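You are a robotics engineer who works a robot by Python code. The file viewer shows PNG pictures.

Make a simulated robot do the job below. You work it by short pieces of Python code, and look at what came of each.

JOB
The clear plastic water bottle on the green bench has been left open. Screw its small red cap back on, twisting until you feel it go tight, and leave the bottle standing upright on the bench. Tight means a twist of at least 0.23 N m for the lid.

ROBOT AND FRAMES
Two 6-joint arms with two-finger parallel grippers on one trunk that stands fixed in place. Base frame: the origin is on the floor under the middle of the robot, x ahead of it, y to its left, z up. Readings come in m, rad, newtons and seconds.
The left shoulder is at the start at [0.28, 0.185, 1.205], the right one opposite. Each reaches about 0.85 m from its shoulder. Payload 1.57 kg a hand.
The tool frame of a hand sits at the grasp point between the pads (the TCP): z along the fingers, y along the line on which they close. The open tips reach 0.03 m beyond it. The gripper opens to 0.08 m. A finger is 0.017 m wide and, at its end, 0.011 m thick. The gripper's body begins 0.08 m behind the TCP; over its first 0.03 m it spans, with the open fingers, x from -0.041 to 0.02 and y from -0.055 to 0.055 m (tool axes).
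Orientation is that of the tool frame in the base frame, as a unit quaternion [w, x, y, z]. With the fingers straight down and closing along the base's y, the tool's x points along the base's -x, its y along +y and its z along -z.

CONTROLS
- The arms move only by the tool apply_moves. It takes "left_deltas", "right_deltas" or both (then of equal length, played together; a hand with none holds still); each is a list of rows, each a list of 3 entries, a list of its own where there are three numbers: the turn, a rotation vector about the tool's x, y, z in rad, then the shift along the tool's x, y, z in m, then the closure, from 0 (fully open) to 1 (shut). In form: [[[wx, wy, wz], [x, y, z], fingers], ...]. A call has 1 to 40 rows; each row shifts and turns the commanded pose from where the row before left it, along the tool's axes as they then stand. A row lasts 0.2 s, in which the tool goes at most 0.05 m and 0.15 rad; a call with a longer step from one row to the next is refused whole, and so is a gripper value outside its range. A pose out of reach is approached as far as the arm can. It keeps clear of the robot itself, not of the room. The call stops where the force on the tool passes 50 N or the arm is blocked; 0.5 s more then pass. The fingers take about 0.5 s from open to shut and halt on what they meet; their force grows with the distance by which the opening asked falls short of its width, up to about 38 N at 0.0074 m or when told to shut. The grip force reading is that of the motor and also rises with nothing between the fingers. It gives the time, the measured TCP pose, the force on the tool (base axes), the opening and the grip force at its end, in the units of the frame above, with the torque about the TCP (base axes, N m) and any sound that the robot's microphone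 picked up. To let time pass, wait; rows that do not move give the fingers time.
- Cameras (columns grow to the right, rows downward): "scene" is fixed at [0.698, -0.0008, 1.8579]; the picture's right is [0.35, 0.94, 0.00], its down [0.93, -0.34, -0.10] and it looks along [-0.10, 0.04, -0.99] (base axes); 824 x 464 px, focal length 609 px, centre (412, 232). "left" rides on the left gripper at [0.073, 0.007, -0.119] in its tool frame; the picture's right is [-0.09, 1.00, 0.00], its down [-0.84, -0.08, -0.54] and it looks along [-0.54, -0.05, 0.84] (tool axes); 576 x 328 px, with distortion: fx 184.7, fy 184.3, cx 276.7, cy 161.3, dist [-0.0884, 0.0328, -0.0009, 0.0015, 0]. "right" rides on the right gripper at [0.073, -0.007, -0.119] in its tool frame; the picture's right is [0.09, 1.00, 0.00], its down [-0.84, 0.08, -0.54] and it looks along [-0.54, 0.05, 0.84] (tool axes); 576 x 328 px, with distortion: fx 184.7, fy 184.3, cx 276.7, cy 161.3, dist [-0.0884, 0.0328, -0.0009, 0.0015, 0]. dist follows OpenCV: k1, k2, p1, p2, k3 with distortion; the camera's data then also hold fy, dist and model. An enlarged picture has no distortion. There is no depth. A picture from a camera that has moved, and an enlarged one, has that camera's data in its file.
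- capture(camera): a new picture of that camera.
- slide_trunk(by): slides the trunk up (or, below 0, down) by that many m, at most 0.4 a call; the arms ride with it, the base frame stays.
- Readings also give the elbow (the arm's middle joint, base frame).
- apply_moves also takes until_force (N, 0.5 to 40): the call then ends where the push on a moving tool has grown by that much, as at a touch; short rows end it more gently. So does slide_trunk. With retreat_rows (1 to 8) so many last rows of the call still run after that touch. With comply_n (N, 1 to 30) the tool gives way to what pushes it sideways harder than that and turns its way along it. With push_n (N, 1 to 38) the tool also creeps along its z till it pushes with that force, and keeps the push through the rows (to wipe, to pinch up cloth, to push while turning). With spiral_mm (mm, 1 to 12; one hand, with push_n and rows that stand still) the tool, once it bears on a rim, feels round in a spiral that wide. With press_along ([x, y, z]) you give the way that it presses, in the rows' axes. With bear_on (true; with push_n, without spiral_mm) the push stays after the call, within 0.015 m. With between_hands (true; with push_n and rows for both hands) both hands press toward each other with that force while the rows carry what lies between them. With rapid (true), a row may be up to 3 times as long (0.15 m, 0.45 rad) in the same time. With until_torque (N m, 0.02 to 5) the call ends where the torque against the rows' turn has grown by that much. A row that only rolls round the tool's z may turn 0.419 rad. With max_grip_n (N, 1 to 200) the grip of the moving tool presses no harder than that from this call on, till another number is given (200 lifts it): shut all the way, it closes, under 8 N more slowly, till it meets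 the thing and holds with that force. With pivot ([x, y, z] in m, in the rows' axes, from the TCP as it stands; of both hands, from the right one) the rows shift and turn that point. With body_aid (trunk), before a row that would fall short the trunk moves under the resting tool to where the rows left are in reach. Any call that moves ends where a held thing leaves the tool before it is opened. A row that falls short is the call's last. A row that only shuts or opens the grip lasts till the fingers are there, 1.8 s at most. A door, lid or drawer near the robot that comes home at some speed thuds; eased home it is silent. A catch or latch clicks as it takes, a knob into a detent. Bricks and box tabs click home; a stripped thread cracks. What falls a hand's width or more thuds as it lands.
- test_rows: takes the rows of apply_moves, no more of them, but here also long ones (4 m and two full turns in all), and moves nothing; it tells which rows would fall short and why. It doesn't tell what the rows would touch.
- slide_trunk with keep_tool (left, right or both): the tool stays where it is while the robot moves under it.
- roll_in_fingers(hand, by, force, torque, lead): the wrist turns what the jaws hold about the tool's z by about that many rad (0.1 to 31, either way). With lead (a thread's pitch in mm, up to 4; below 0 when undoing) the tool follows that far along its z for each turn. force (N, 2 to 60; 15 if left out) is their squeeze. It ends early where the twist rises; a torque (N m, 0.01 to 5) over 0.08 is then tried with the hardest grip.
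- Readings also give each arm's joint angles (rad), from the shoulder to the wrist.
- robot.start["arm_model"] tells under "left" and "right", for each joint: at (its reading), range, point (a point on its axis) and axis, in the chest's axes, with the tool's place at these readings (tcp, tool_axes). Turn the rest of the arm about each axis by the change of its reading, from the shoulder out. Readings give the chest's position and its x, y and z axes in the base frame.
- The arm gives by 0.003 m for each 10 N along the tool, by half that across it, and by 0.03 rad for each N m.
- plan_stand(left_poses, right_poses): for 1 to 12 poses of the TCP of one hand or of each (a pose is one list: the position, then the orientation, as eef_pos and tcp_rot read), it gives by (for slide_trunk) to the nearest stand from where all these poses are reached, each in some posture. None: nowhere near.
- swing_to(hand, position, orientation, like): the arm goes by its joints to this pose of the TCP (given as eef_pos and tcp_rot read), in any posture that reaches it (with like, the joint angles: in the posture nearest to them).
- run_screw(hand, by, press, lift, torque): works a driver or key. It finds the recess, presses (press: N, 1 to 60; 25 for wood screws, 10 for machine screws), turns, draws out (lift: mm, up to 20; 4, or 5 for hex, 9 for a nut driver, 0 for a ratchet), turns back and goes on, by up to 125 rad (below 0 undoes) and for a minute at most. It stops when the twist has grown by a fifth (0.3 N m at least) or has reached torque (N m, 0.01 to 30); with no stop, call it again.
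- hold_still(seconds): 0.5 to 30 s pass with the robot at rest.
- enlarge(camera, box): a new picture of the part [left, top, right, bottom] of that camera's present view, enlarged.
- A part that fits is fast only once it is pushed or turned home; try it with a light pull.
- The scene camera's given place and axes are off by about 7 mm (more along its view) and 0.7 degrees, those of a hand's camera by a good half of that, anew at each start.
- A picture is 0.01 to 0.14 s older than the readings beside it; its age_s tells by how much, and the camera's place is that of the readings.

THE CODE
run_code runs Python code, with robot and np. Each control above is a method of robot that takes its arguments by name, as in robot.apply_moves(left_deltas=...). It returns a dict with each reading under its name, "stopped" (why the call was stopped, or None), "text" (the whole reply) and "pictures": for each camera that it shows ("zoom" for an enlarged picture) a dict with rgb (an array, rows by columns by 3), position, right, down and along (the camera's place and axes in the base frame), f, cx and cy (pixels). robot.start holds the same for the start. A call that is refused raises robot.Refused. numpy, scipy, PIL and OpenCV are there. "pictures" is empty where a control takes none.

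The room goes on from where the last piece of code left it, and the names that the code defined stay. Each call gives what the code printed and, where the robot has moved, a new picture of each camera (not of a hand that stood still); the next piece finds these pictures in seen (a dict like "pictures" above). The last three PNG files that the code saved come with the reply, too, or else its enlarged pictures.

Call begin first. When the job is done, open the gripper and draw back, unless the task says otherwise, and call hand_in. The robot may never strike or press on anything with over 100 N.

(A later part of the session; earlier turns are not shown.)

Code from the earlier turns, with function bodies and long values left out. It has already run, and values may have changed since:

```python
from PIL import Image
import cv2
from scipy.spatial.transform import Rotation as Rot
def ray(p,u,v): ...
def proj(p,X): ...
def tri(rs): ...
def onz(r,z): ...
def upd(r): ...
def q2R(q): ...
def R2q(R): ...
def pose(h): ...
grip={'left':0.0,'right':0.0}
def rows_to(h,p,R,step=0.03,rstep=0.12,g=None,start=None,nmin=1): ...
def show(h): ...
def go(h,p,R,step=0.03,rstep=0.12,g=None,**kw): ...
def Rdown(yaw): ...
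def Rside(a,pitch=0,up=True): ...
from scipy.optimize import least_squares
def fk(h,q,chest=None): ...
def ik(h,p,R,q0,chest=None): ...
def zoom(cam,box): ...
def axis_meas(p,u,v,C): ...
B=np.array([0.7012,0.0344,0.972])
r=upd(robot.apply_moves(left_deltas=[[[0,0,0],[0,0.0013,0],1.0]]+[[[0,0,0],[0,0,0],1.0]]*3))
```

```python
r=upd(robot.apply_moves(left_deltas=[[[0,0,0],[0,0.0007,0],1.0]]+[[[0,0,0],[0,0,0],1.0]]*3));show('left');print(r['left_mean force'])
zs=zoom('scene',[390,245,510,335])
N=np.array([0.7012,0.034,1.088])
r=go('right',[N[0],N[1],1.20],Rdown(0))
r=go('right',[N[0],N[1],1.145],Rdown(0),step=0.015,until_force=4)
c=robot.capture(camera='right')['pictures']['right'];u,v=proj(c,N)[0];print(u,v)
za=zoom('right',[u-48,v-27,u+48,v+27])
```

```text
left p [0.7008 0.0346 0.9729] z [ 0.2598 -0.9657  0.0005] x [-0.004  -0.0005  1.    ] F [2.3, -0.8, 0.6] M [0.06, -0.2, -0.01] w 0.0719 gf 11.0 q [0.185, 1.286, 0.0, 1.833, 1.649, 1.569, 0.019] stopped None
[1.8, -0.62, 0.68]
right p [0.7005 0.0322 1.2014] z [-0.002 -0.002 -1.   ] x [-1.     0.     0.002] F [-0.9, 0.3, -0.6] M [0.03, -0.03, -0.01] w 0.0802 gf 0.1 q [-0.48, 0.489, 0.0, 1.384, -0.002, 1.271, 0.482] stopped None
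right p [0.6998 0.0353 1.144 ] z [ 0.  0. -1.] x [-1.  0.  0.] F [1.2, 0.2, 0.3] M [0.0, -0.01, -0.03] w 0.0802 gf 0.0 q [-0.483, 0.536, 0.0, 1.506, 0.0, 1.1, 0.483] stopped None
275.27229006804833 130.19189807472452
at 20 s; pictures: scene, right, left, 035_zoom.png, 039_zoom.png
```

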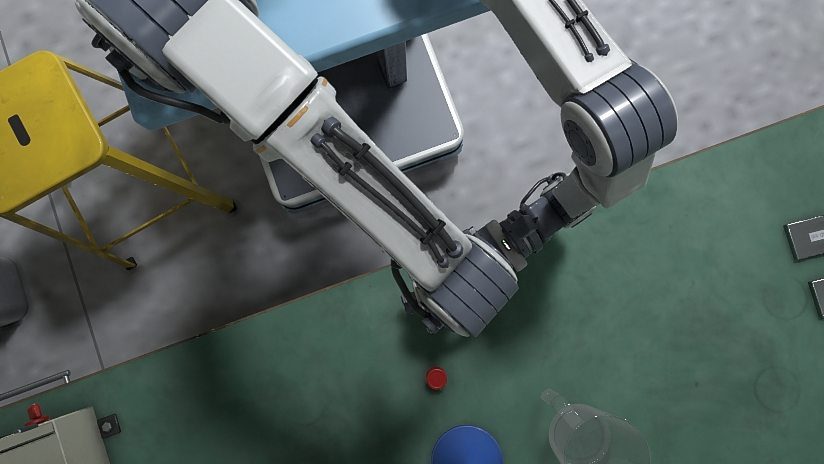

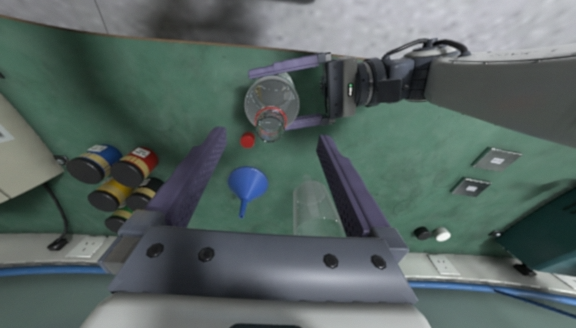

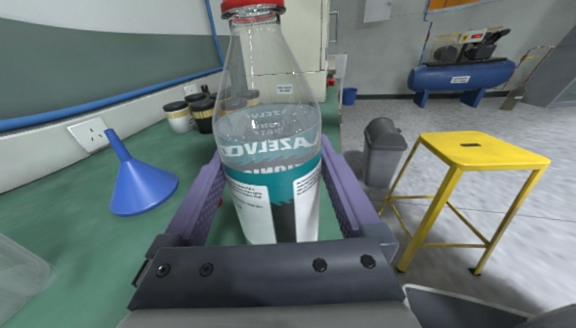

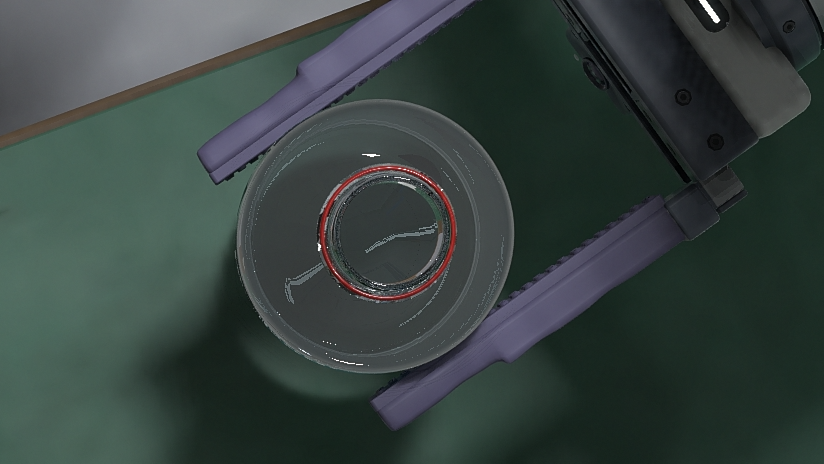

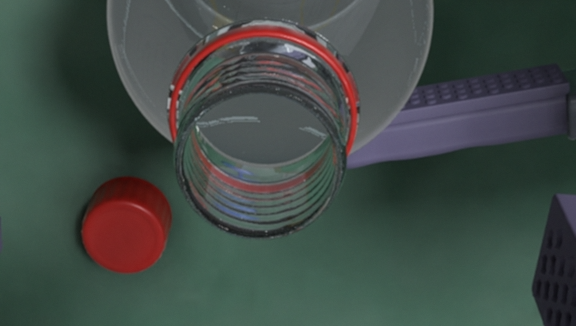

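```python
r=upd(robot.apply_moves(left_deltas=[[[0,0,0],[0,-0.0005,0],1.0]]+[[[0,0,0],[0,0,0],1.0]]*3));show('left');print(r['left_mean force'])
views=[]
def snap(X,h='right',w=48,dv=0):
    c=robot.capture(camera=h)['pictures'][h];u,v=proj(c,X)[0];v+=dv
    z=zoom(h,[u-w,v-w*27/48,u+w,v+w*27/48]);z['tcp']=pose(h);return z
for yaw in (-30,30,90,150):
    go('right',[N[0],N[1],1.14],Rdown(yaw),rstep=0.14)
    views.append(snap(N,dv=-3))
def sheet(vs,name,cols=2,s=1.5):
    ims=[cv2.resize(v if isinstance(v,np.ndarray) else v['rgb'],None,fx=s,fy=s,interpolation=cv2.INTER_CUBIC) for v in vs]
    while len(ims)%cols: ims.append(ims[0]*0)
    Image.fromarray(np.vstack([np.hstack(ims[i:i+cols]) for i in range(0,len(ims),cols)])).save(name)
sheet(views,'v.png',s=1.0)
print(views[0]['rgb'].shape)
```

```text
left p [0.7005 0.0346 0.9729] z [ 0.2618 -0.9651 -0.0015] x [-0.0037 -0.0025  1.    ] F [0.1, -1.5, 0.8] M [0.1, -0.15, -0.04] w 0.0719 gf 11.4 q [0.185, 1.286, 0.0, 1.834, 1.649, 1.569, 0.019] stopped None
[1.57, -1.21, 0.89]
right p [0.703  0.0346 1.1401] z [ 0.  0. -1.] x [-0.8678  0.4969  0.    ] F [-0.1, 0.6, 0.2] M [0.01, 0.01, -0.04] w 0.0802 gf 0.0 q [-0.478, 0.546, 0.0, 1.501, 0.0, 1.094, 1.0] stopped None
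right p [0.7012 0.0323 1.1402] z [ 0.0024 -0.0014 -1.    ] x [-0.869  -0.4948 -0.0014] F [-0.1, 0.7, -0.6] M [-0.01, 0.02, -0.01] w 0.0802 gf 0.0 q [-0.478, 0.541, 0.0, 1.511, 0.0, 1.089, -0.04] stopped None
right p [0.7015 0.0355 1.1403] z [-0.0014  0.0071 -1.    ] x [-0.0028 -1.     -0.0071] F [0.4, -1.5, 0.8] M [0.0, -0.01, 0.01] w 0.0802 gf 0.0 q [-0.478, 0.539, 0.0, 1.515, 0.007, 1.084, -1.094] stopped None
right p [0.6997 0.0334 1.1398] z [-0.0005 -0.0019 -1.    ] x [ 0.869  -0.4948  0.0005] F [0.1, -0.9, 0.1] M [-0.01, -0.02, -0.01] w 0.0802 gf 0.1 q [-0.48, 0.541, 0.0, 1.511, -0.002, 1.091, -2.143] stopped None
(326, 576, 3)
at 29 s; pictures: scene, right, left, v.png
```

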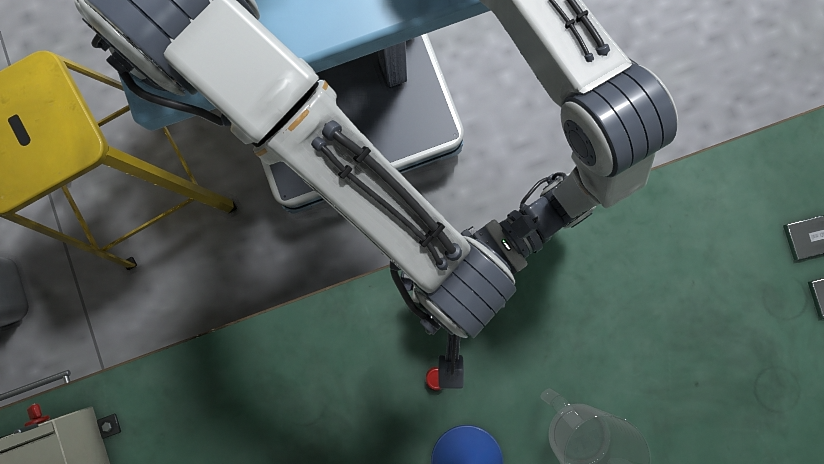

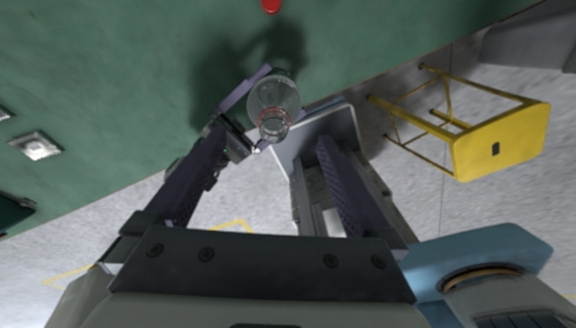

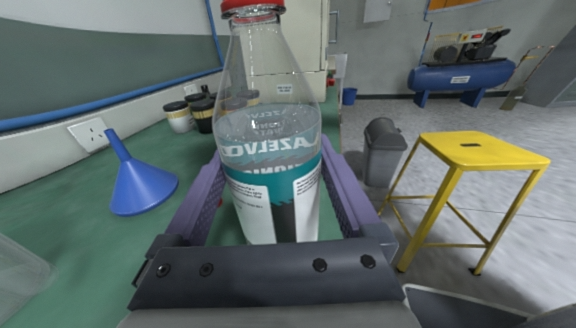

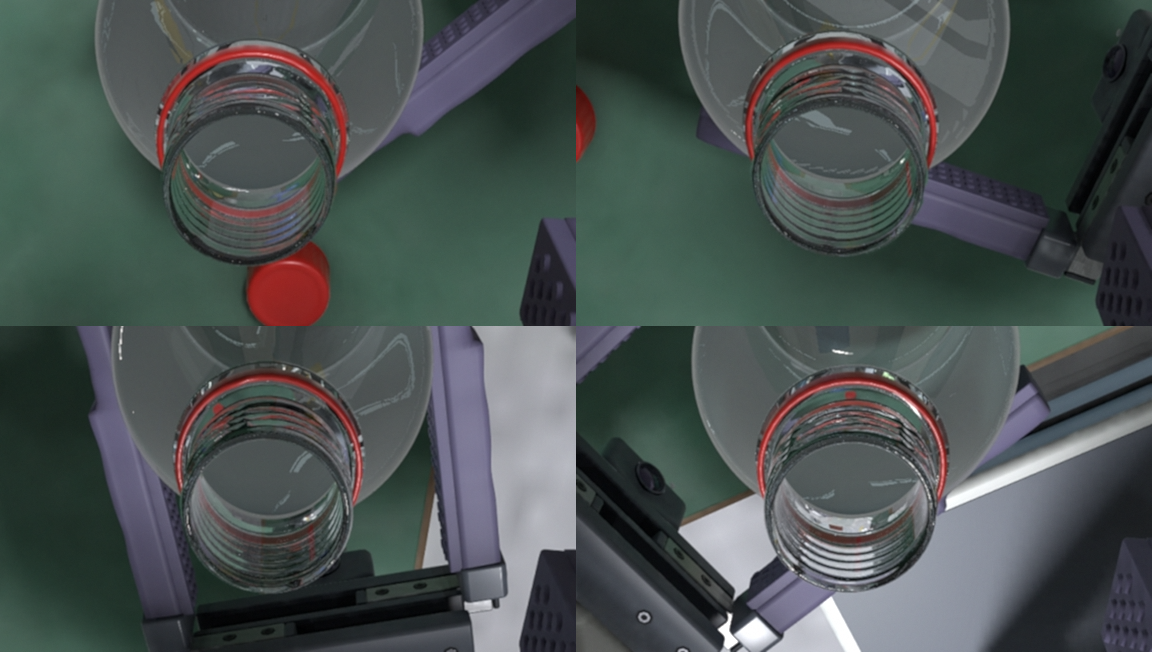

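```python
obs=[(163,338,266),(176,351,256),(181,354,266),(188,361,266)]
th=np.linspace(0,2*np.pi,360)
def circ(C,r): return np.stack([C[0]+r*np.cos(th),C[1]+r*np.sin(th),C[2]+0*th],1)
def adj(v,off,rv=(0,0,0)):
    w=dict(v);R=v['tcp'][1];w['position']=np.array(v['position'])+R@np.array(off)
    dR=Rot.from_rotvec(R@np.array(rv)).as_matrix()
    for k in('right','down','along'): w[k]=dR@np.array(v[k])
    return w
def res(x):
    out=[]
    for v,o in zip(views,obs):
        P=proj(adj(v,[x[3],x[4],0]),circ([x[0],x[1],1.088],x[2]))
        out+=[P[:,0].min()-o[0],P[:,0].max()-o[1],P[:,1].max()-o[2]]
    return np.array(out)
s=least_squares(res,[0.701,0.034,0.014,0,0],x_scale=1e-3);print(s.x,s.fun.round(1))
for v in views:
    p,R=v['tcp'];print(R.T@(v['position']-p), v['f'],v['cx'],v['cy'])
Nfit=np.array([s.x[0],s.x[1],1.088]);camoff=np.array([s.x[3],s.x[4],0])
```

```text
[0.7001 0.0326 0.0146 0.0016 0.0039] [ 1.6  0.9 -0.5 -1.7 -2.2  1.4  1.   2.7 -2.6 -1.  -1.3  1.7]
[ 0.0731 -0.0076 -0.119 ] 1091.6 286.4 375.0
[ 0.0724 -0.0064 -0.1188] 1092.8 286.7 363.3
[ 0.0734 -0.0061 -0.119 ] 1090.5 286.7 380.9
[ 0.0744 -0.0075 -0.12  ] 1091.6 292.5 369.2
at 29 s; pictures: none, as the robot has not moved
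```

```python
za['tcp']=(np.array([0.6998,0.0353,1.144]),Rdown(0))
for zc in (0.868,0.872): print(onz(ray(adj(views[0],camoff),288,293),zc),onz(ray(adj(za,camoff),123,236),zc))
Cp=np.array([0.828,-0.015,0.871])
go('right',[N[0],N[1],1.16],Rdown(150))
go('right',[Cp[0],Cp[1]-0.01,1.16],Rdown(135))
go('right',[Cp[0],Cp[1],0.99],Rdown(135),until_force=5)
cv=[snap(Cp)]
sheet(cv,'v.png',cols=1,s=1.0)
```

```text
[ 0.8296 -0.0201  0.868 ] [ 0.8303 -0.0198  0.868 ]
[ 0.8276 -0.0192  0.872 ] [ 0.8282 -0.0193  0.872 ]
right p [0.7021 0.0342 1.1602] z [-0.0019  0.0005 -1.    ] x [ 0.8637 -0.5041 -0.0019] F [-1.2, 0.1, 0.5] M [0.02, 0.01, -0.01] w 0.0802 gf 0.1 q [-0.48, 0.525, 0.0, 1.464, -0.002, 1.154, -2.133] stopped None
right p [ 0.8294 -0.0263  1.1614] z [-0.0026 -0.0011 -1.    ] x [ 0.7099 -0.7043 -0.0011] F [0.9, -0.2, 0.2] M [0.0, 0.02, -0.02] w 0.0802 gf 0.1 q [-0.283, 0.895, 0.0, 0.785, -0.002, 1.463, -2.077] stopped None
right p [ 0.8285 -0.0135  0.9889] z [ 0.0059 -0.0068 -1.    ] x [ 0.7049 -0.7093  0.0089] F [1.1, -1.1, 0.6] M [-0.02, -0.01, 0.02] w 0.0802 gf 0.1 q [-0.307, 1.066, 0.0, 1.04, -0.009, 1.031, -2.04] stopped None
at 39 s; pictures: scene, right, left, v.png
```

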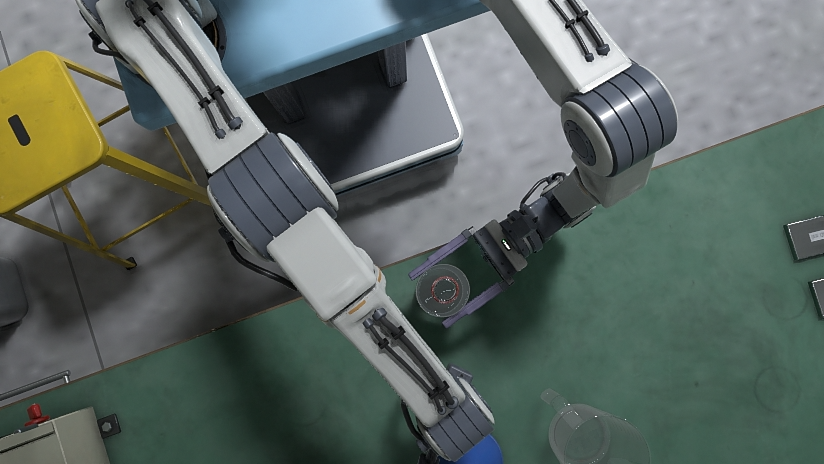

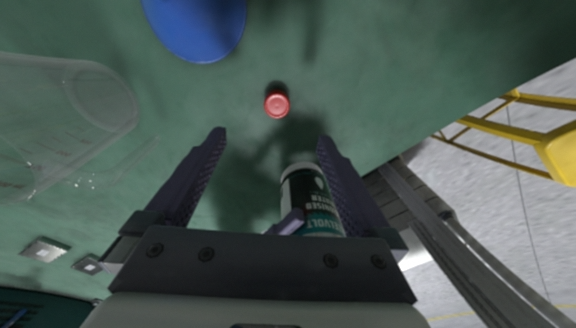

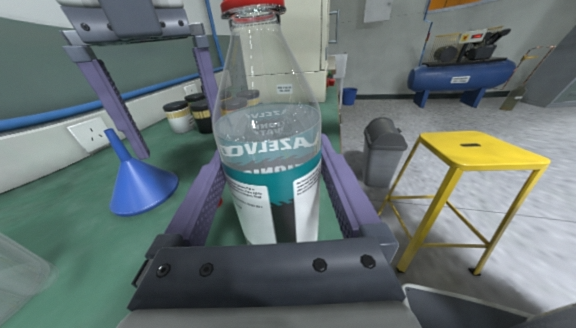

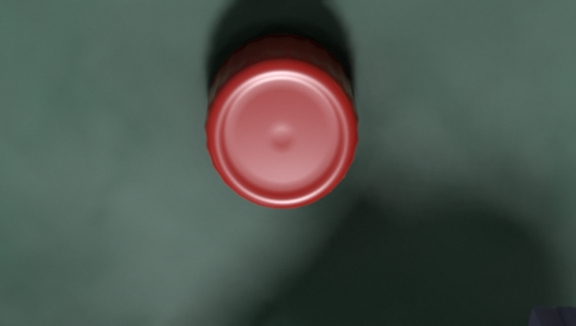

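```python
print(onz(ray(adj(cv[0],camoff),282,135),0.871))
Cp=np.array([0.8285,-0.0195,0.871])
go('right',[Cp[0],Cp[1],0.97],Rdown(60),until_force=5);cv.append(snap(Cp,dv=-3))
go('right',[Cp[0],Cp[1],0.97],Rdown(135),until_force=5)
go('right',[Cp[0],Cp[1],0.92],Rdown(135),step=0.01,until_force=4);cv.append(snap(Cp,dv=-3))
sheet(cv,'v.png',cols=2,s=1.0)
```

```text
[ 0.8328 -0.0225  0.871 ]
right p [ 0.8288 -0.0197  0.9697] z [ 0.0032  0.0065 -1.    ] x [-0.5038 -0.8638 -0.0072] F [-0.4, 0.1, 0.9] M [0.01, 0.01, 0.02] w 0.0802 gf 0.1 q [-0.291, 1.098, 0.0, 1.049, 0.005, 0.991, -0.756] stopped None
right p [ 0.8277 -0.0192  0.9698] z [-0.0063  0.0004 -1.    ] x [ 0.7112 -0.703  -0.0048] F [0.5, 0.5, 0.7] M [0.02, -0.01, 0.0] w 0.0802 gf 0.0 q [-0.293, 1.1, 0.0, 1.04, 0.003, 1.007, -2.072] stopped None
right p [ 0.8298 -0.0193  0.9194] z [-0.0008 -0.0018 -1.    ] x [ 0.7068 -0.7075  0.0008] F [1.1, 0.6, -0.3] M [0.0, 0.0, -0.01] w 0.0802 gf 0.1 q [-0.293, 1.197, 0.0, 1.019, -0.002, 0.925, -2.059] stopped None
at 47 s; pictures: scene, right, left, v.png
```

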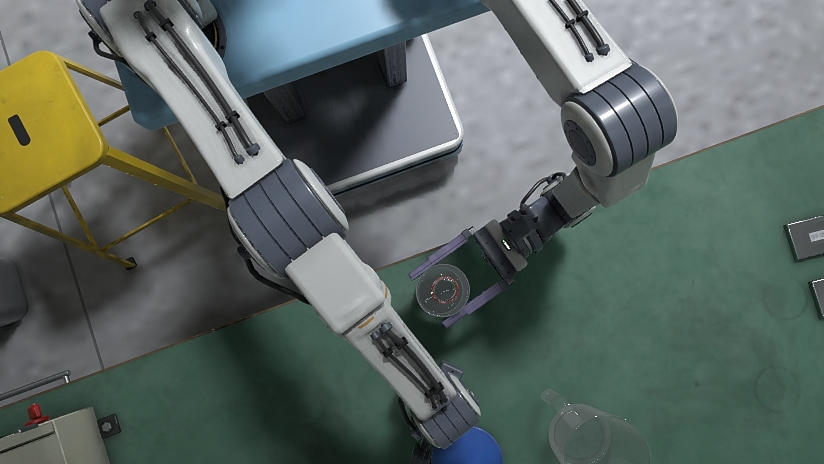

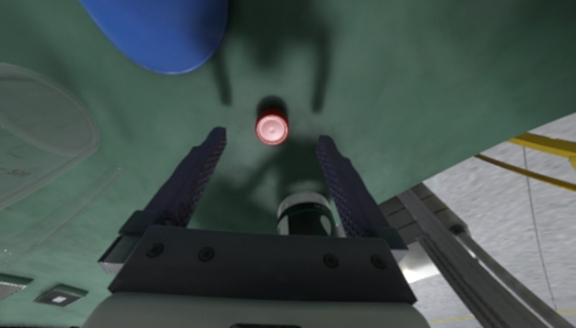

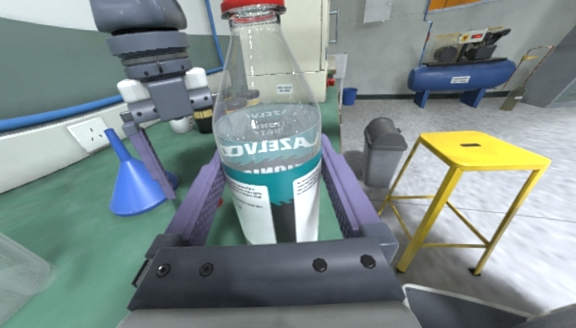

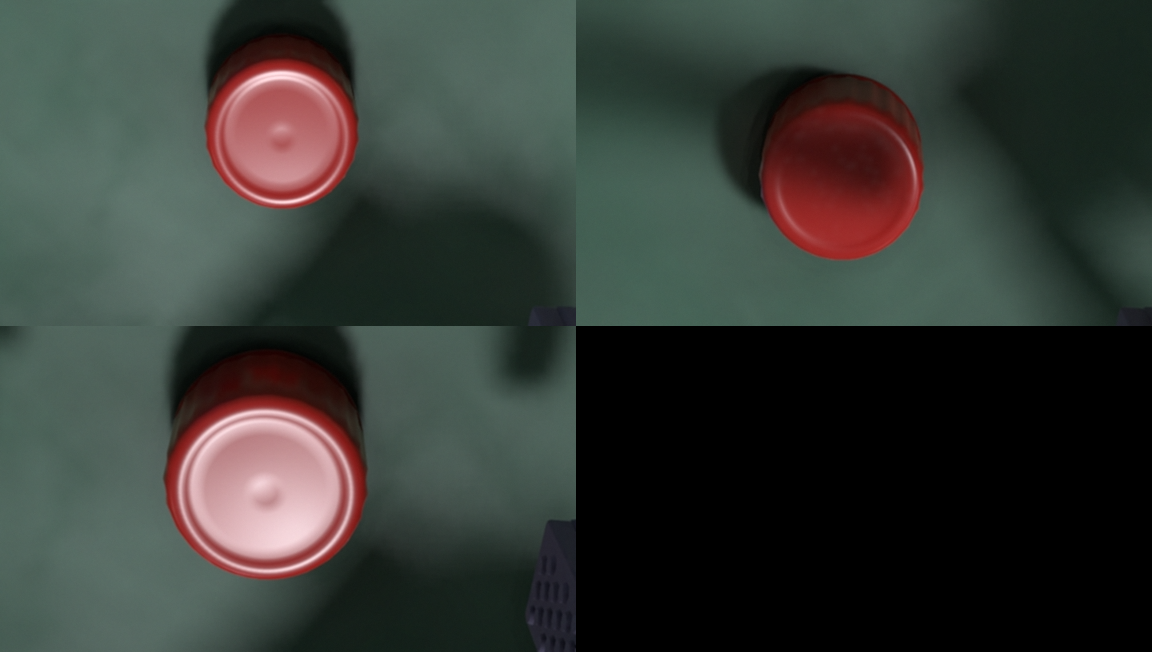

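```python
capobs=[(cv[0],282,136),(cv[1],266,184),(cv[2],265.5,166),(views[0],288,294),(za,123,237)]
mobs=list(zip(views,obs))
def res(x):
    out=[];off,rv=x[0:3],x[3:6]
    for v,o in mobs:
        P=proj(adj(v,off,rv),circ(x[6:9],x[9]))
        out+=list(np.array([P[:,0].min()-o[0],P[:,0].max()-o[1],P[:,1].max()-o[2]])/2.5)
    for v,a,b in capobs: out+=list((proj(adj(v,off,rv),x[10:13])[0]-[a,b])/2.5)
    out+=list(off/0.003)+list(rv/0.006)
    return np.array(out)
s=least_squares(res,[0,0,0,0,0,0,0.7,0.033,1.088,0.0146,0.829,-0.019,0.871],x_scale=1e-3)
sd=np.sqrt(np.diag(np.linalg.inv(s.jac.T@s.jac)))
print(s.x,sd,s.fun.round(1),sep='\n')
off,rv=s.x[0:3].copy(),s.x[3:6].copy();Nfit=s.x[6:9].copy();Cfit=s.x[10:13].copy()
v=adj(cv[2],off,rv)
print('cap r',[np.round(np.linalg.norm(onz(ray(v,u,160),Cfit[2]-0.002)[:2]-Cfit[:2]),4) for u in (164,367)])
for zb in (0.848,0.851,0.854): print(zb,proj(v,circ([Cfit[0],Cfit[1],zb],0.0165))[:,1].min(),'seen 22')
p,R=pose('right');print('cap in tool',R.T@(Cfit-p))
c=adj(dict(seen['right'],tcp=pose('right')),off,rv)
print(proj(c,[p+R@np.array([a*0.006,b*0.04,0.03]) for a in(-1,1) for b in (-1,1)]))
zf=zoom('right',[205,110,345,170]);zf['tcp']=pose('right')
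print(proj(adj(zf,off,rv),[p+R@np.array([a*0.006,b*0.04,0.03]) for a in(-1,1) for b in (-1,1)]))
```

```text
[-0.0013  0.004  -0.0006  0.0007  0.0008 -0.0003  0.7003  0.0325  1.0949
  0.0141  0.8304 -0.02    0.873 ]
[0.0015 0.0005 0.003  0.0034 0.0034 0.0049 0.0002 0.0002 0.0043 0.0003
 0.0004 0.0004 0.0044]
[ 1.   0.7  0.  -0.4 -0.7  0.8  0.6  1.2 -1.2  0.1 -0.1  0.5 -0.   1.9
 -1.6 -1.8 -1.   0.2  0.9  0.1 -0.6 -0.6 -0.4  1.3 -0.2  0.1  0.1 -0.1]
cap r [np.float64(0.0163), np.float64(0.017)]
0.848 20.564047392982502 seen 22
0.851 25.554228302992726 seen 22
0.854 30.68089903495519 seen 22
cap in tool [ 0.0009 -0.      0.0464]
[[226.5621 140.7782]
 [314.0197 148.0058]
 [225.8874 128.4508]
 [316.6883 136.175 ]]
[[ 91.5767 167.2694]
 [446.7769 196.9785]
 [ 88.4509 116.7819]
 [457.8071 148.8231]]
at 47 s; pictures: 069_zoom.png
```

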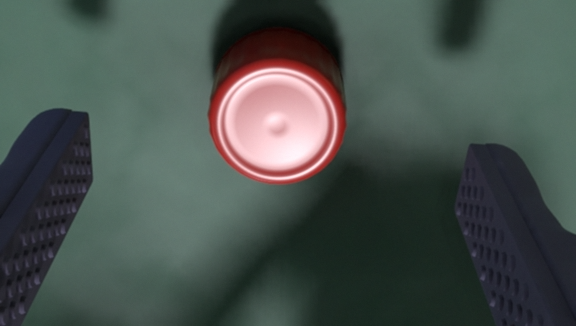

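```python
go('right',[Cfit[0],Cfit[1],0.892],Rdown(135),step=0.008,g=0.35,until_force=3)
r=upd(robot.apply_moves(right_deltas=[[[0,0,0],[0,0,0.001],0.35]]*20,until_force=2.5));show('right')
ztouch=pose('right')[0][2]
```

```text
right p [ 0.8292 -0.02    0.8928] z [-0.0008 -0.0018 -1.    ] x [ 0.7068 -0.7075  0.0008] F [-0.2, 0.0, -0.3] M [0.0, 0.0, -0.01] w 0.0521 gf 0.1 q [-0.291, 1.26, 0.0, 0.981, -0.002, 0.901, -2.061] stopped None
right p [ 0.8305 -0.0208  0.8798] z [-0.0018  0.0008 -1.    ] x [ 0.7068 -0.7075 -0.0018] F [-1.0, 0.2, 1.8] M [0.0, -0.01, 0.01] w 0.0517 gf 0.2 q [-0.291, 1.292, 0.0, 0.963, -0.002, 0.888, -2.063] stopped stopped in row 15 (right hand): the force on the tool changed by as much as was asked; the commanded pose now lies on the row's line, as far along as the tool got
at 52 s; pictures: scene, right
```

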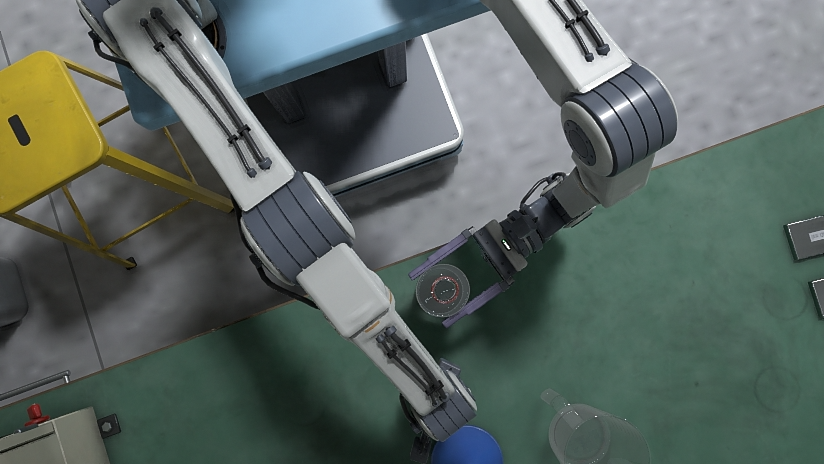

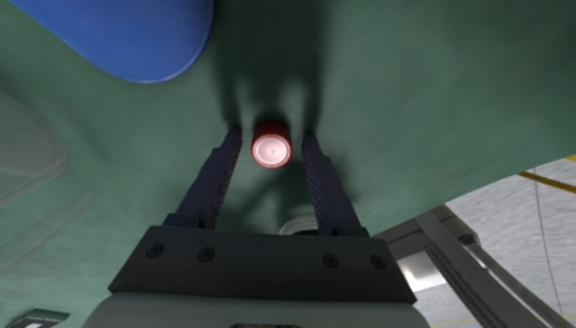

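```python
r=upd(robot.apply_moves(right_deltas=[[[0,0,0],[0,0,-0.002],0.35]]*2+[[[0,0,0],[0,0,0],0.35]]));show('right')
z=snap(Cfit,dv=-5);p,R=pose('right')
print('cap in tool',R.T@(Cfit-p))
print('axis at cap top',proj(adj(z,off,rv),[p+R[:,2]*(p[2]-zz) for zz in (0.870,0.872,0.874)]),'cap pred',proj(adj(z,off,rv),Cfit))
sheet([z],'v.png',cols=1,s=1.0)
```

```text
right p [ 0.8303 -0.0201  0.8835] z [-0.0008 -0.0018 -1.    ] x [ 0.7068 -0.7075  0.0008] F [0.0, -0.2, -0.2] M [0.0, 0.02, 0.02] w 0.0518 gf 0.2 q [-0.291, 1.283, 0.0, 0.967, -0.002, 0.892, -2.061] stopped None
cap in tool [-0.     -0.0002  0.0105]
axis at cap top [[261.2461 172.334 ]
 [260.8679 179.2366]
 [260.4811 186.2956]] cap pred [[259.4403 182.7277]]
at 53 s; pictures: scene, right, v.png
```

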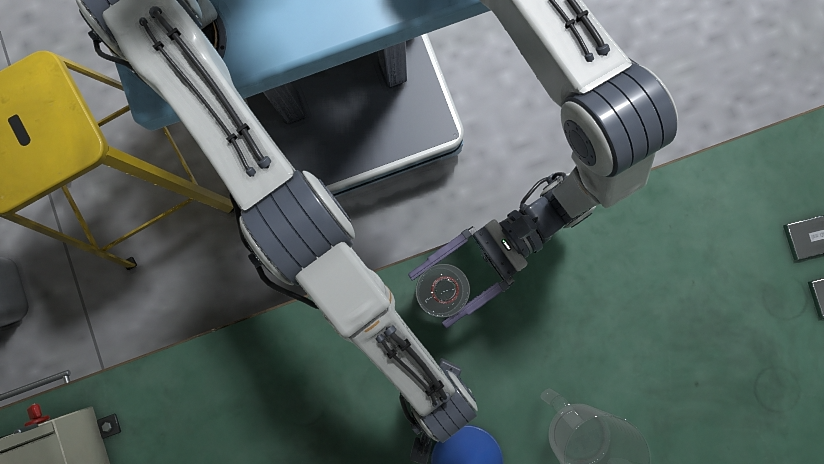

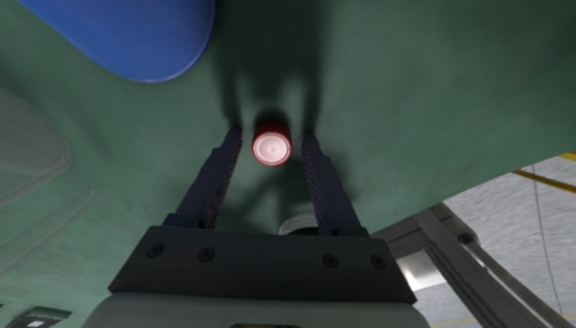

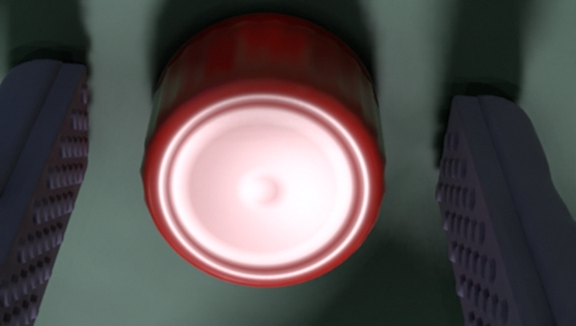

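```python
capobs.append((z,261,191)); botobs=[(z,12),(cv[2],22),(cv[1],73)]; radobs=[(z,141,386),(cv[2],164,367),(cv[1],184,348),(cv[0],205,358)]
def res2(x):
    out=list(res(x[:13]));off,rv=x[0:3],x[3:6]
    for v,t in botobs: out.append((proj(adj(v,off,rv),circ([x[10],x[11],0.850],x[13]))[:,1].min()-t)/3)
    for v,a,b in radobs:
        P=proj(adj(v,off,rv),circ([x[10],x[11],x[12]-0.002],x[13]));out.append((np.ptp(P[:,0])-(b-a))/1.5)
    return np.array(out)
s=least_squares(res2,list(s.x[:13])+[0.0165],x_scale=1e-3)
print(s.x,np.sqrt(np.diag(np.linalg.inv(s.jac.T@s.jac))),s.fun.round(1),sep='\n')
off,rv=s.x[0:3].copy(),s.x[3:6].copy();Nfit=s.x[6:9].copy();Cfit=s.x[10:13].copy()
p,R=pose('right');print(R.T@(Cfit-p), R.T@(onz(ray(adj(z,off,rv),261,191),Cfit[2])-p))
```

```text
[-0.0012  0.0039  0.0022  0.0002 -0.0018  0.0004  0.7003  0.0325  1.0931
  0.014   0.8305 -0.0201  0.8726  0.0166]
[0.0011 0.0005 0.0017 0.0032 0.003  0.0047 0.0002 0.0002 0.0014 0.0002
 0.0003 0.0004 0.0011 0.0002]
[ 1.2  0.8  0.2 -0.4 -0.6  0.9  0.6  1.3 -1.2  0.2  0.1  0.4  0.1  1.9
 -1.8 -1.4 -1.   1.4  1.   0.3 -0.9 -0.4 -0.5 -1.1 -0.4  1.3  0.7  0.
 -0.3  0.1 -0.4  1.1 -1.5 -0.7  0.9 -0.6  0.3]
[ 0.0001 -0.0002  0.0109] [-0.0003  0.      0.0109]
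at 53 s; pictures: none, as the robot has not moved
```

```python
grip['right']=1.0
r=upd(robot.apply_moves(right_deltas=[[[0,0,0],[0,0,0],1.0]]*3,max_grip_n=20));show('right')
zg0=snap(Cfit,dv=-5); pg,Rg=pose('right')
r=upd(robot.apply_moves(right_deltas=[[[0,0,0],[0,0,-0.01],1.0]]*5));show('right')
p,R=pose('right');capt=Rg.T@(Cfit-pg)
zg1=snap(p+R@capt,dv=-5)
sheet([zg0,zg1],'v.png',cols=2,s=1.0)
```

```text
right p [ 0.8304 -0.02    0.8839] z [-0.0008 -0.0018 -1.    ] x [ 0.7068 -0.7075  0.0008] F [0.0, -0.2, -1.2] M [0.0, 0.01, 0.0] w 0.0336 gf 17.6 q [-0.291, 1.283, 0.0, 0.965, -0.002, 0.894, -2.061] stopped None
right p [ 0.8281 -0.0191  0.9339] z [-0.0008 -0.0018 -1.    ] x [ 0.7068 -0.7075  0.0008] F [-0.1, 0.3, -0.1] M [0.01, -0.01, 0.0] w 0.0336 gf 17.9 q [-0.295, 1.168, 0.0, 1.031, -0.002, 0.942, -2.058] stopped None
at 56 s; pictures: scene, right, left, v.png
```

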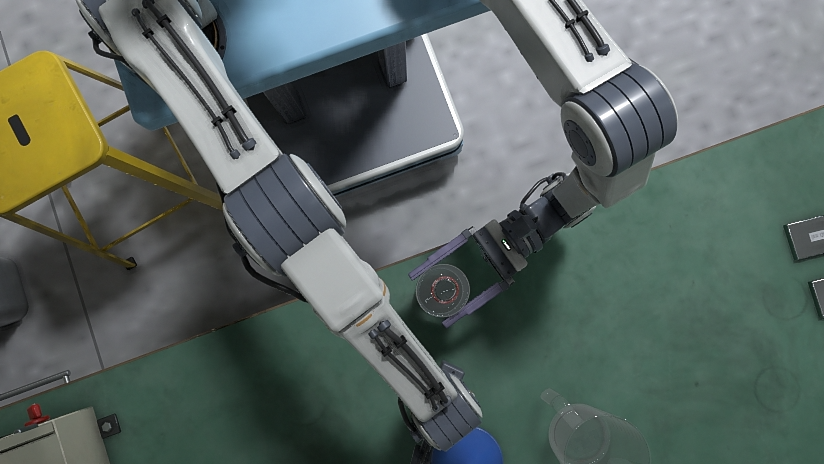

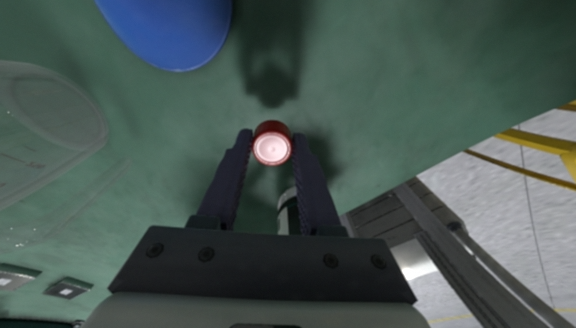

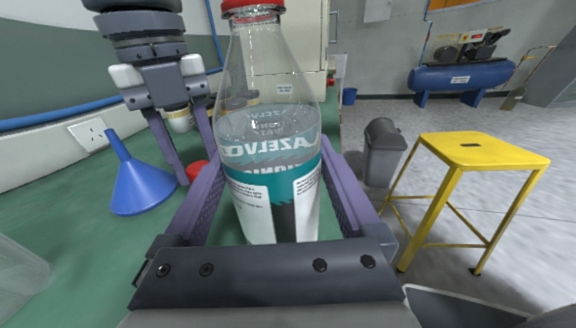

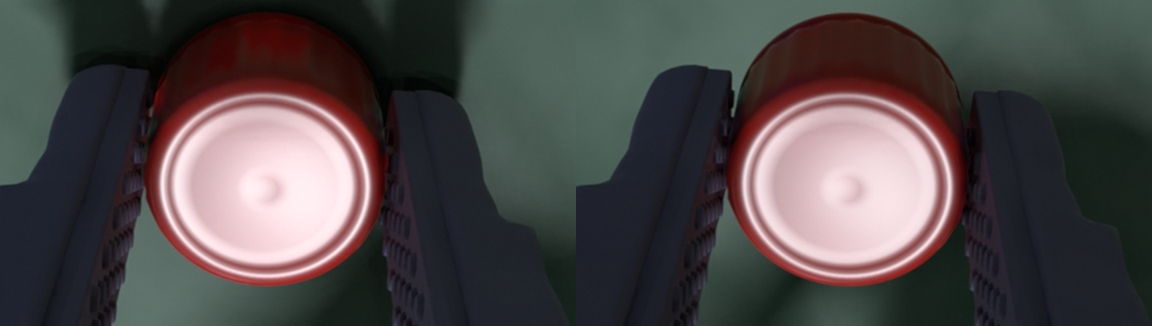

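```python
go('right',[0.829,-0.02,1.18],Rdown(135))
go('right',[Nfit[0],Nfit[1],1.18],Rdown(170))
go('right',[Nfit[0],Nfit[1],1.165],Rdown(170),step=0.008)
def overlay(z,circs,s=1.5):
    im=cv2.resize(z['rgb'],None,fx=s,fy=s,interpolation=cv2.INTER_CUBIC).copy()
    for C,r_,col in circs:
        for u,v in proj(adj(z,off,rv),circ(C,r_))[::6]: cv2.circle(im,(int(round((u+.5)*s)),int(round((v+.5)*s))),1,col,-1)
    return im
z=snap(Nfit,dv=8,w=60);p,R=pose('right')
sheet([overlay(z,[(Nfit,0.014,(0,255,0)),(p+R@capt,0.015,(255,255,0))])],'v.png',cols=1,s=1.0)
```

```text
right p [ 0.8283 -0.0197  1.1781] z [-0.0008 -0.0018 -1.    ] x [ 0.7068 -0.7075  0.0008] F [-0.3, 0.9, 0.0] M [-0.02, 0.01, -0.02] w 0.0336 gf 17.3 q [-0.291, 0.906, 0.0, 0.705, -0.002, 1.532, -2.063] stopped None
right p [0.7006 0.0312 1.1797] z [ 0.0065  0.0055 -1.    ] x [ 0.9848 -0.1734  0.0055] F [0.6, -0.4, -0.5] M [-0.03, -0.03, -0.01] w 0.0336 gf 17.8 q [-0.473, 0.489, 0.0, 1.456, 0.002, 1.187, -2.494] stopped None
right p [0.6991 0.032  1.1652] z [-0.0022 -0.0018 -1.    ] x [ 0.9845 -0.1753 -0.0018] F [0.6, 0.6, -0.5] M [0.02, 0.03, 0.02] w 0.0336 gf 17.8 q [-0.475, 0.513, 0.0, 1.466, 0.002, 1.164, -2.492] stopped None
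at 61 s; pictures: scene, right, left, v.png
```

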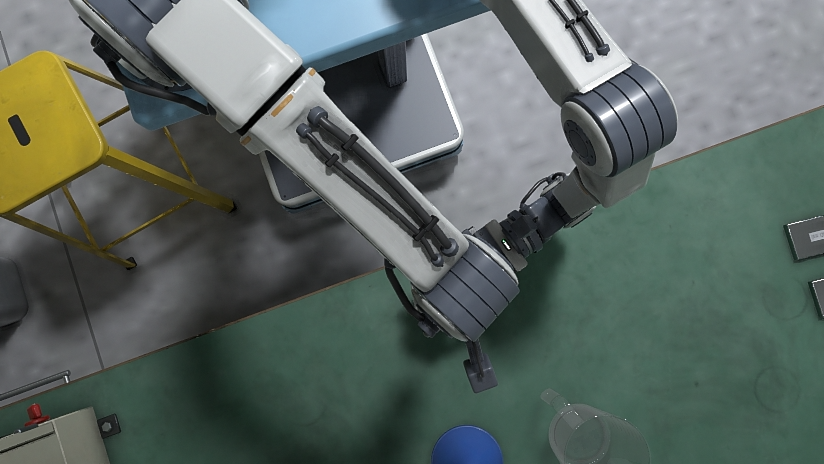

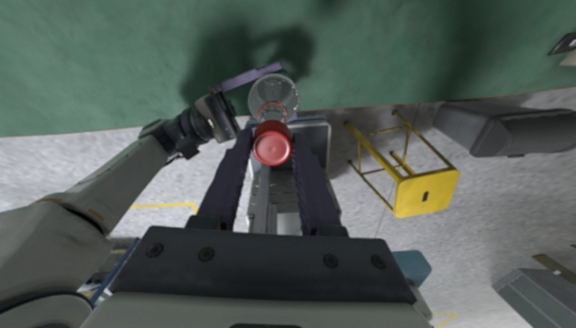

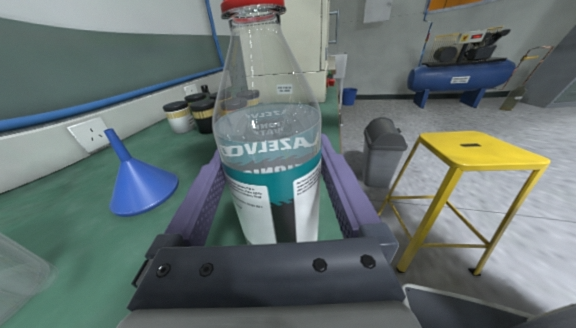

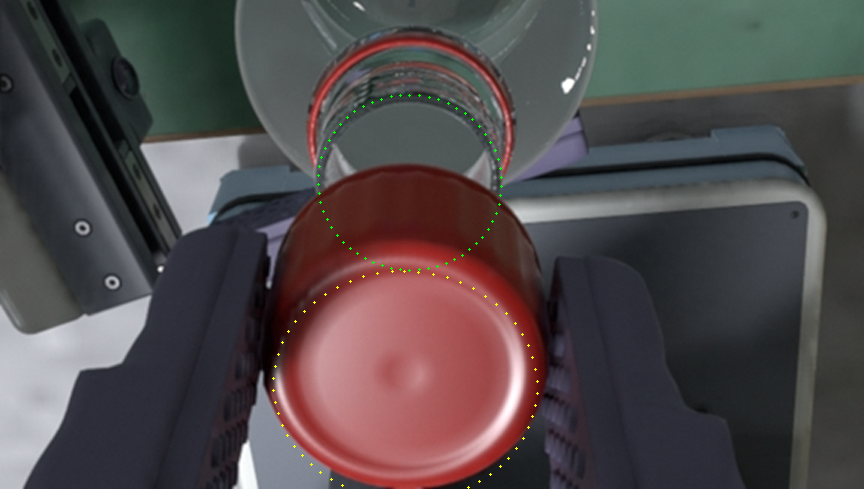

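```python
def camT(v):
    w=adj(v,off,rv);M=np.stack([w['right'],w['down'],w['along']],1);U,_,Vt=np.linalg.svd(M);return w['position'],U@Vt
o,Rc=camT(zg0)
top=onz(ray(adj(zg0,off,rv),262,189),Cfit[2]);print(top,Cfit)
capC=Rc.T@(top-o); axC=Rc.T@np.array([0,0,-1.])
def capnow(v):
    o,Rc=camT(v);t=o+Rc@capC;a=Rc@axC;return t,t+a*0.0226,a
t,b,a=capnow(z);print('cap top',t,'bottom',b,'axis',a,'mouth',Nfit)
for v in views+cv+[zg0,zg1,z]:
    p,R=v['tcp'];M=np.stack([v['right'],v['down'],v['along']],1);print(R.T@(v['position']-p),Rot.from_matrix(R.T@M).as_rotvec())
def shift(h,d,n=1,rot=(0,0,0),**kw):
    p,R=pose(h);row=[(R.T@np.array(rot,float)/n).tolist(),(R.T@np.array(d,float)/n).tolist(),grip[h]]
    r=upd(robot.apply_moves(**{h+'_deltas':[row]*n},**kw));show(h);return r
d=Nfit+[0,0,0.010]-b;print(d)
shift('right',d,n=5,until_force=3)
z=snap(Nfit,dv=3,w=60);t,b,a=capnow(z);print('bottom-mouth',b-Nfit,'axis',a)
sheet([overlay(z,[(Nfit,0.014,(0,255,0)),(b,0.0166,(255,255,0)),(Nfit-[0,0,0.0235],0.0165,(0,255,255))])],'v.png',cols=1,s=1.0)
```

```text
[ 0.8302 -0.02    0.8726] [ 0.8305 -0.0201  0.8726]
cap top [0.7013 0.0321 1.1536] bottom [0.7012 0.0322 1.131 ] axis [-0.0036  0.0011 -1.    ] mouth [0.7003 0.0325 1.0931]
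[ 0.0731 -0.0076 -0.119 ] [-0.4619 -0.4244  1.4366]
[ 0.0724 -0.0064 -0.1188] [-0.4652 -0.4175  1.438 ]
[ 0.0734 -0.0061 -0.119 ] [-0.4631 -0.4244  1.4331]
[ 0.0744 -0.0075 -0.12  ] [-0.4658 -0.4228  1.4344]
[ 0.0739 -0.007  -0.1183] [-0.4621 -0.4227  1.4365]
[ 0.072  -0.0062 -0.1192] [-0.4636 -0.4191  1.432 ]
[ 0.0731 -0.005  -0.1187] [-0.4601 -0.4241  1.4348]
[ 0.0733 -0.0061 -0.1203] [-0.4625 -0.423   1.4344]
[ 0.0736 -0.0055 -0.1193] [-0.4624 -0.4237  1.4355]
[ 0.0757 -0.0068 -0.12  ] [-0.4628 -0.4241  1.4329]
[-0.0009  0.0004 -0.0279]
right p [0.6999 0.0323 1.1377] z [-0.004   0.0004 -1.    ] x [ 0.9845 -0.1753 -0.004 ] F [-1.0, -0.6, 0.0] M [0.01, 0.0, -0.03] w 0.0336 gf 17.6 q [-0.476, 0.539, 0.0, 1.52, 0.002, 1.086, -2.492] stopped None
bottom-mouth [ 0.     -0.0002  0.0108] axis [-0.0039  0.0015 -1.    ]
at 62 s; pictures: scene, right, left, v.png
```

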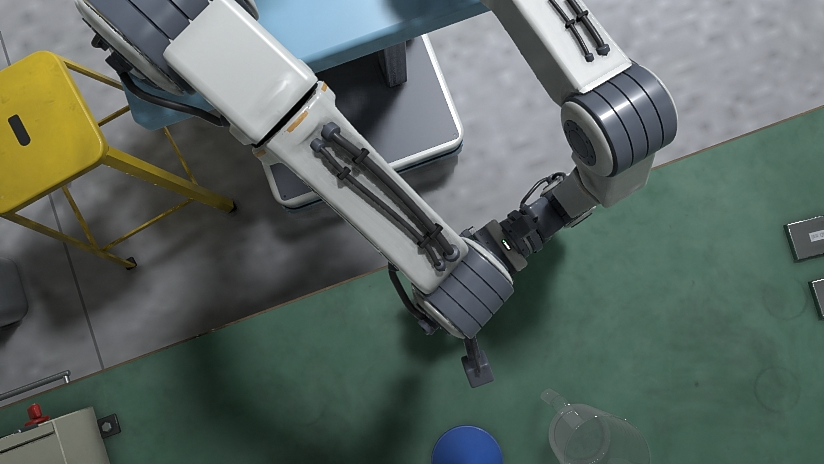

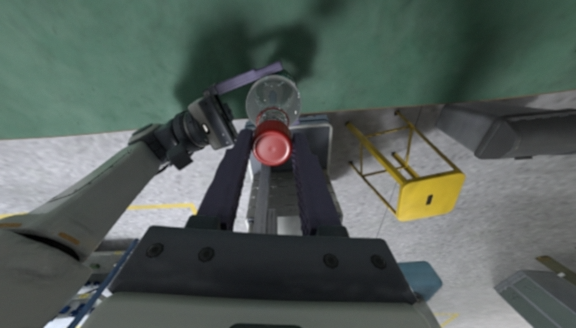

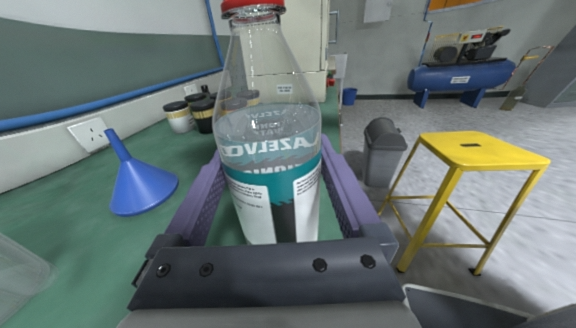

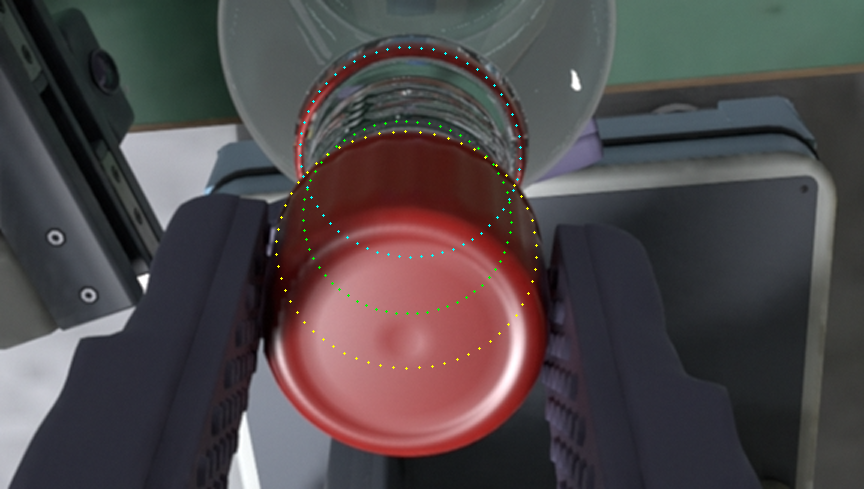

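```python
r=shift('right',[0,0,-0.028],n=28,until_force=3)
r=upd(robot.hold_still(seconds=0.6));print(r['text'])
def look():
    z=snap(Nfit,dv=-3,w=60);t,b,a=capnow(z);print('bottom-mouth',b-Nfit,'axis',a)
    sheet([overlay(z,[(b,0.0166,(255,255,0)),(Nfit-[0,0,0.0235],0.0165,(0,255,255))])],'v.png',cols=1,s=1.0);return z
z=look()
```

```text
right p [0.7014 0.0326 1.1117] z [-0.0022 -0.0018 -1.    ] x [ 0.9845 -0.1753 -0.0018] F [1.6, 0.3, 1.0] M [0.01, -0.05, -0.03] w 0.0336 gf 17.9 q [-0.476, 0.572, 0.0, 1.559, 0.002, 1.011, -2.492] stopped stopped in row 28 (right hand): the force on the tool changed by as much as was asked; the commanded pose now lies on the row's line, as far along as the tool got
time_s: 69.0
left_eef_pos: [0.6991, 0.036, 0.9729]
left_tcp_rot: [0.43, 0.562, -0.43, 0.561]
left_contact_force: [-0.5, 0.1, 0.0]
left_mean force: [-0.4, -0.25, 0.59]
left_moment: [-0.05, 0.05, 0.0]
left_grip_width: 0.0719
left_gripper_force: 11.2
left_joint angles: [0.185, 1.286, 0.0, 1.834, 1.649, 1.569, 0.021]
left_elbow: [0.6009, 0.2427, 1.263]
right_eef_pos: [0.7014, 0.0326, 1.1117]
right_tcp_rot: [0.001, 0.996, -0.088, -0.001]
right_contact_force: [0.2, 0.7, 0.4]
right_mean force: [0.76, 0.46, 0.49]
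right_moment: [-0.03, -0.01, 0.01]
right_grip_width: 0.0336
right_gripper_force: 18.2
right_joint angles: [-0.476, 0.572, 0.0, 1.559, 0.002, 1.011, -2.492]
right_elbow: [0.4636, -0.091, 1.4625]
trunk travel left (down, up): [-0.8, 0.19]
chest position: [0.281, 0.0001, 1.2039]
chest axes: [[1.0, 0.0, -0.0001], [0.0, 1.0, -0.0001], [0.0001, 0.0001, 1.0]]
bottom-mouth [-0.0004  0.0001 -0.0178] axis [-0.0028  0.0012 -1.    ]
at 69 s; pictures: scene, right, left, v.png
```

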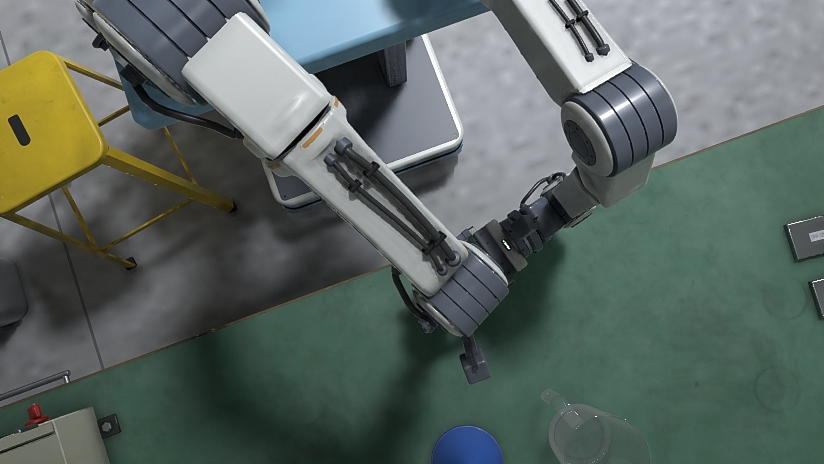

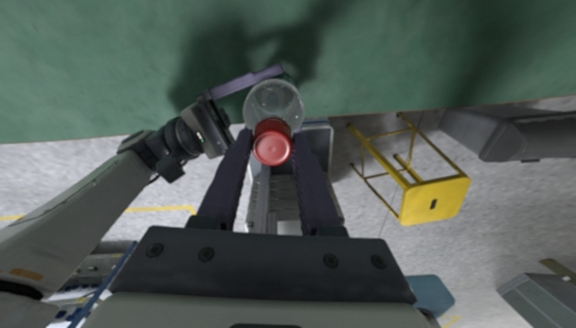

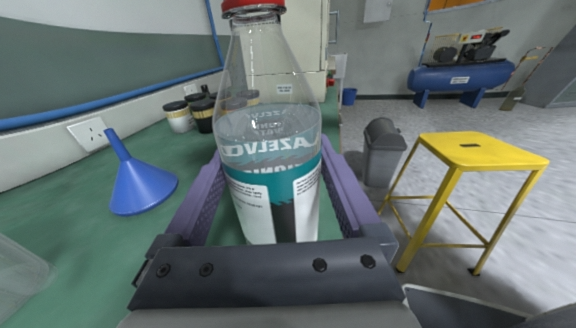

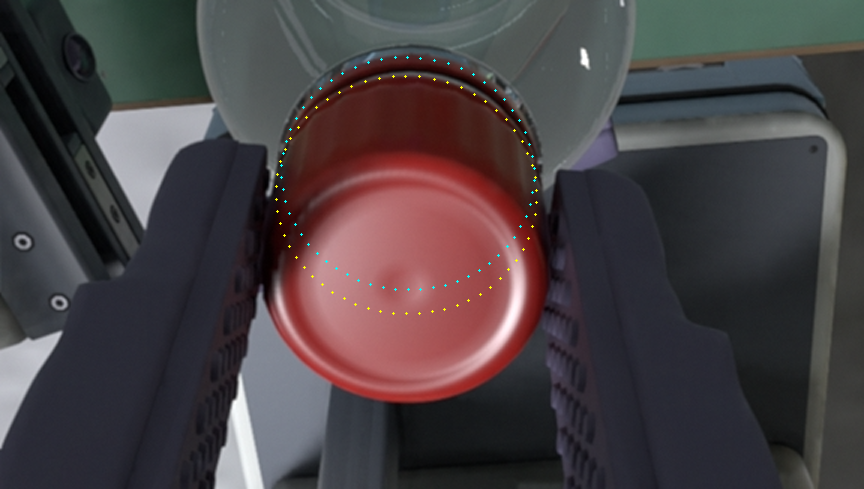

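```python
def turn(ang,step,tq,push=4,**kw):
    n=int(round(abs(ang)/step))
    if push: kw['push_n']=push
    r=upd(robot.apply_moves(right_deltas=[[[0,0,ang/n],[0,0,0],1.0]]*n,until_torque=tq,**kw));show('right');show('left')
    extra=[l for l in r['text'].split('\n') if not l.startswith(('left_','right_','chest','trunk','time'))];print(extra)
    return r
r=turn(1.2,0.1,0.12)
z=look()
```

```text
right p [0.7008 0.0322 1.1104] z [ 0. -0. -1.] x [ 0.1984 -0.9801  0.    ] F [0.1, -0.4, 2.4] M [0.0, 0.04, 0.02] w 0.0336 gf 18.0 q [-0.476, 0.572, 0.0, 1.562, 0.0, 1.005, -1.295] stopped None
left p [0.6991 0.036  0.9729] z [ 0.2598 -0.9657  0.    ] x [0. 0. 1.] F [0.0, 0.1, 0.8] M [-0.04, 0.05, -0.01] w 0.0719 gf 11.1 q [0.185, 1.286, 0.0, 1.833, 1.649, 1.569, 0.023] stopped None
["right joints allow a turn about the tool's z of: [4.189, -1.571]"]
bottom-mouth [ 0.0006  0.0005 -0.0172] axis [ 0.0015  0.0015 -1.    ]
at 72 s; pictures: scene, right, left, v.png
```

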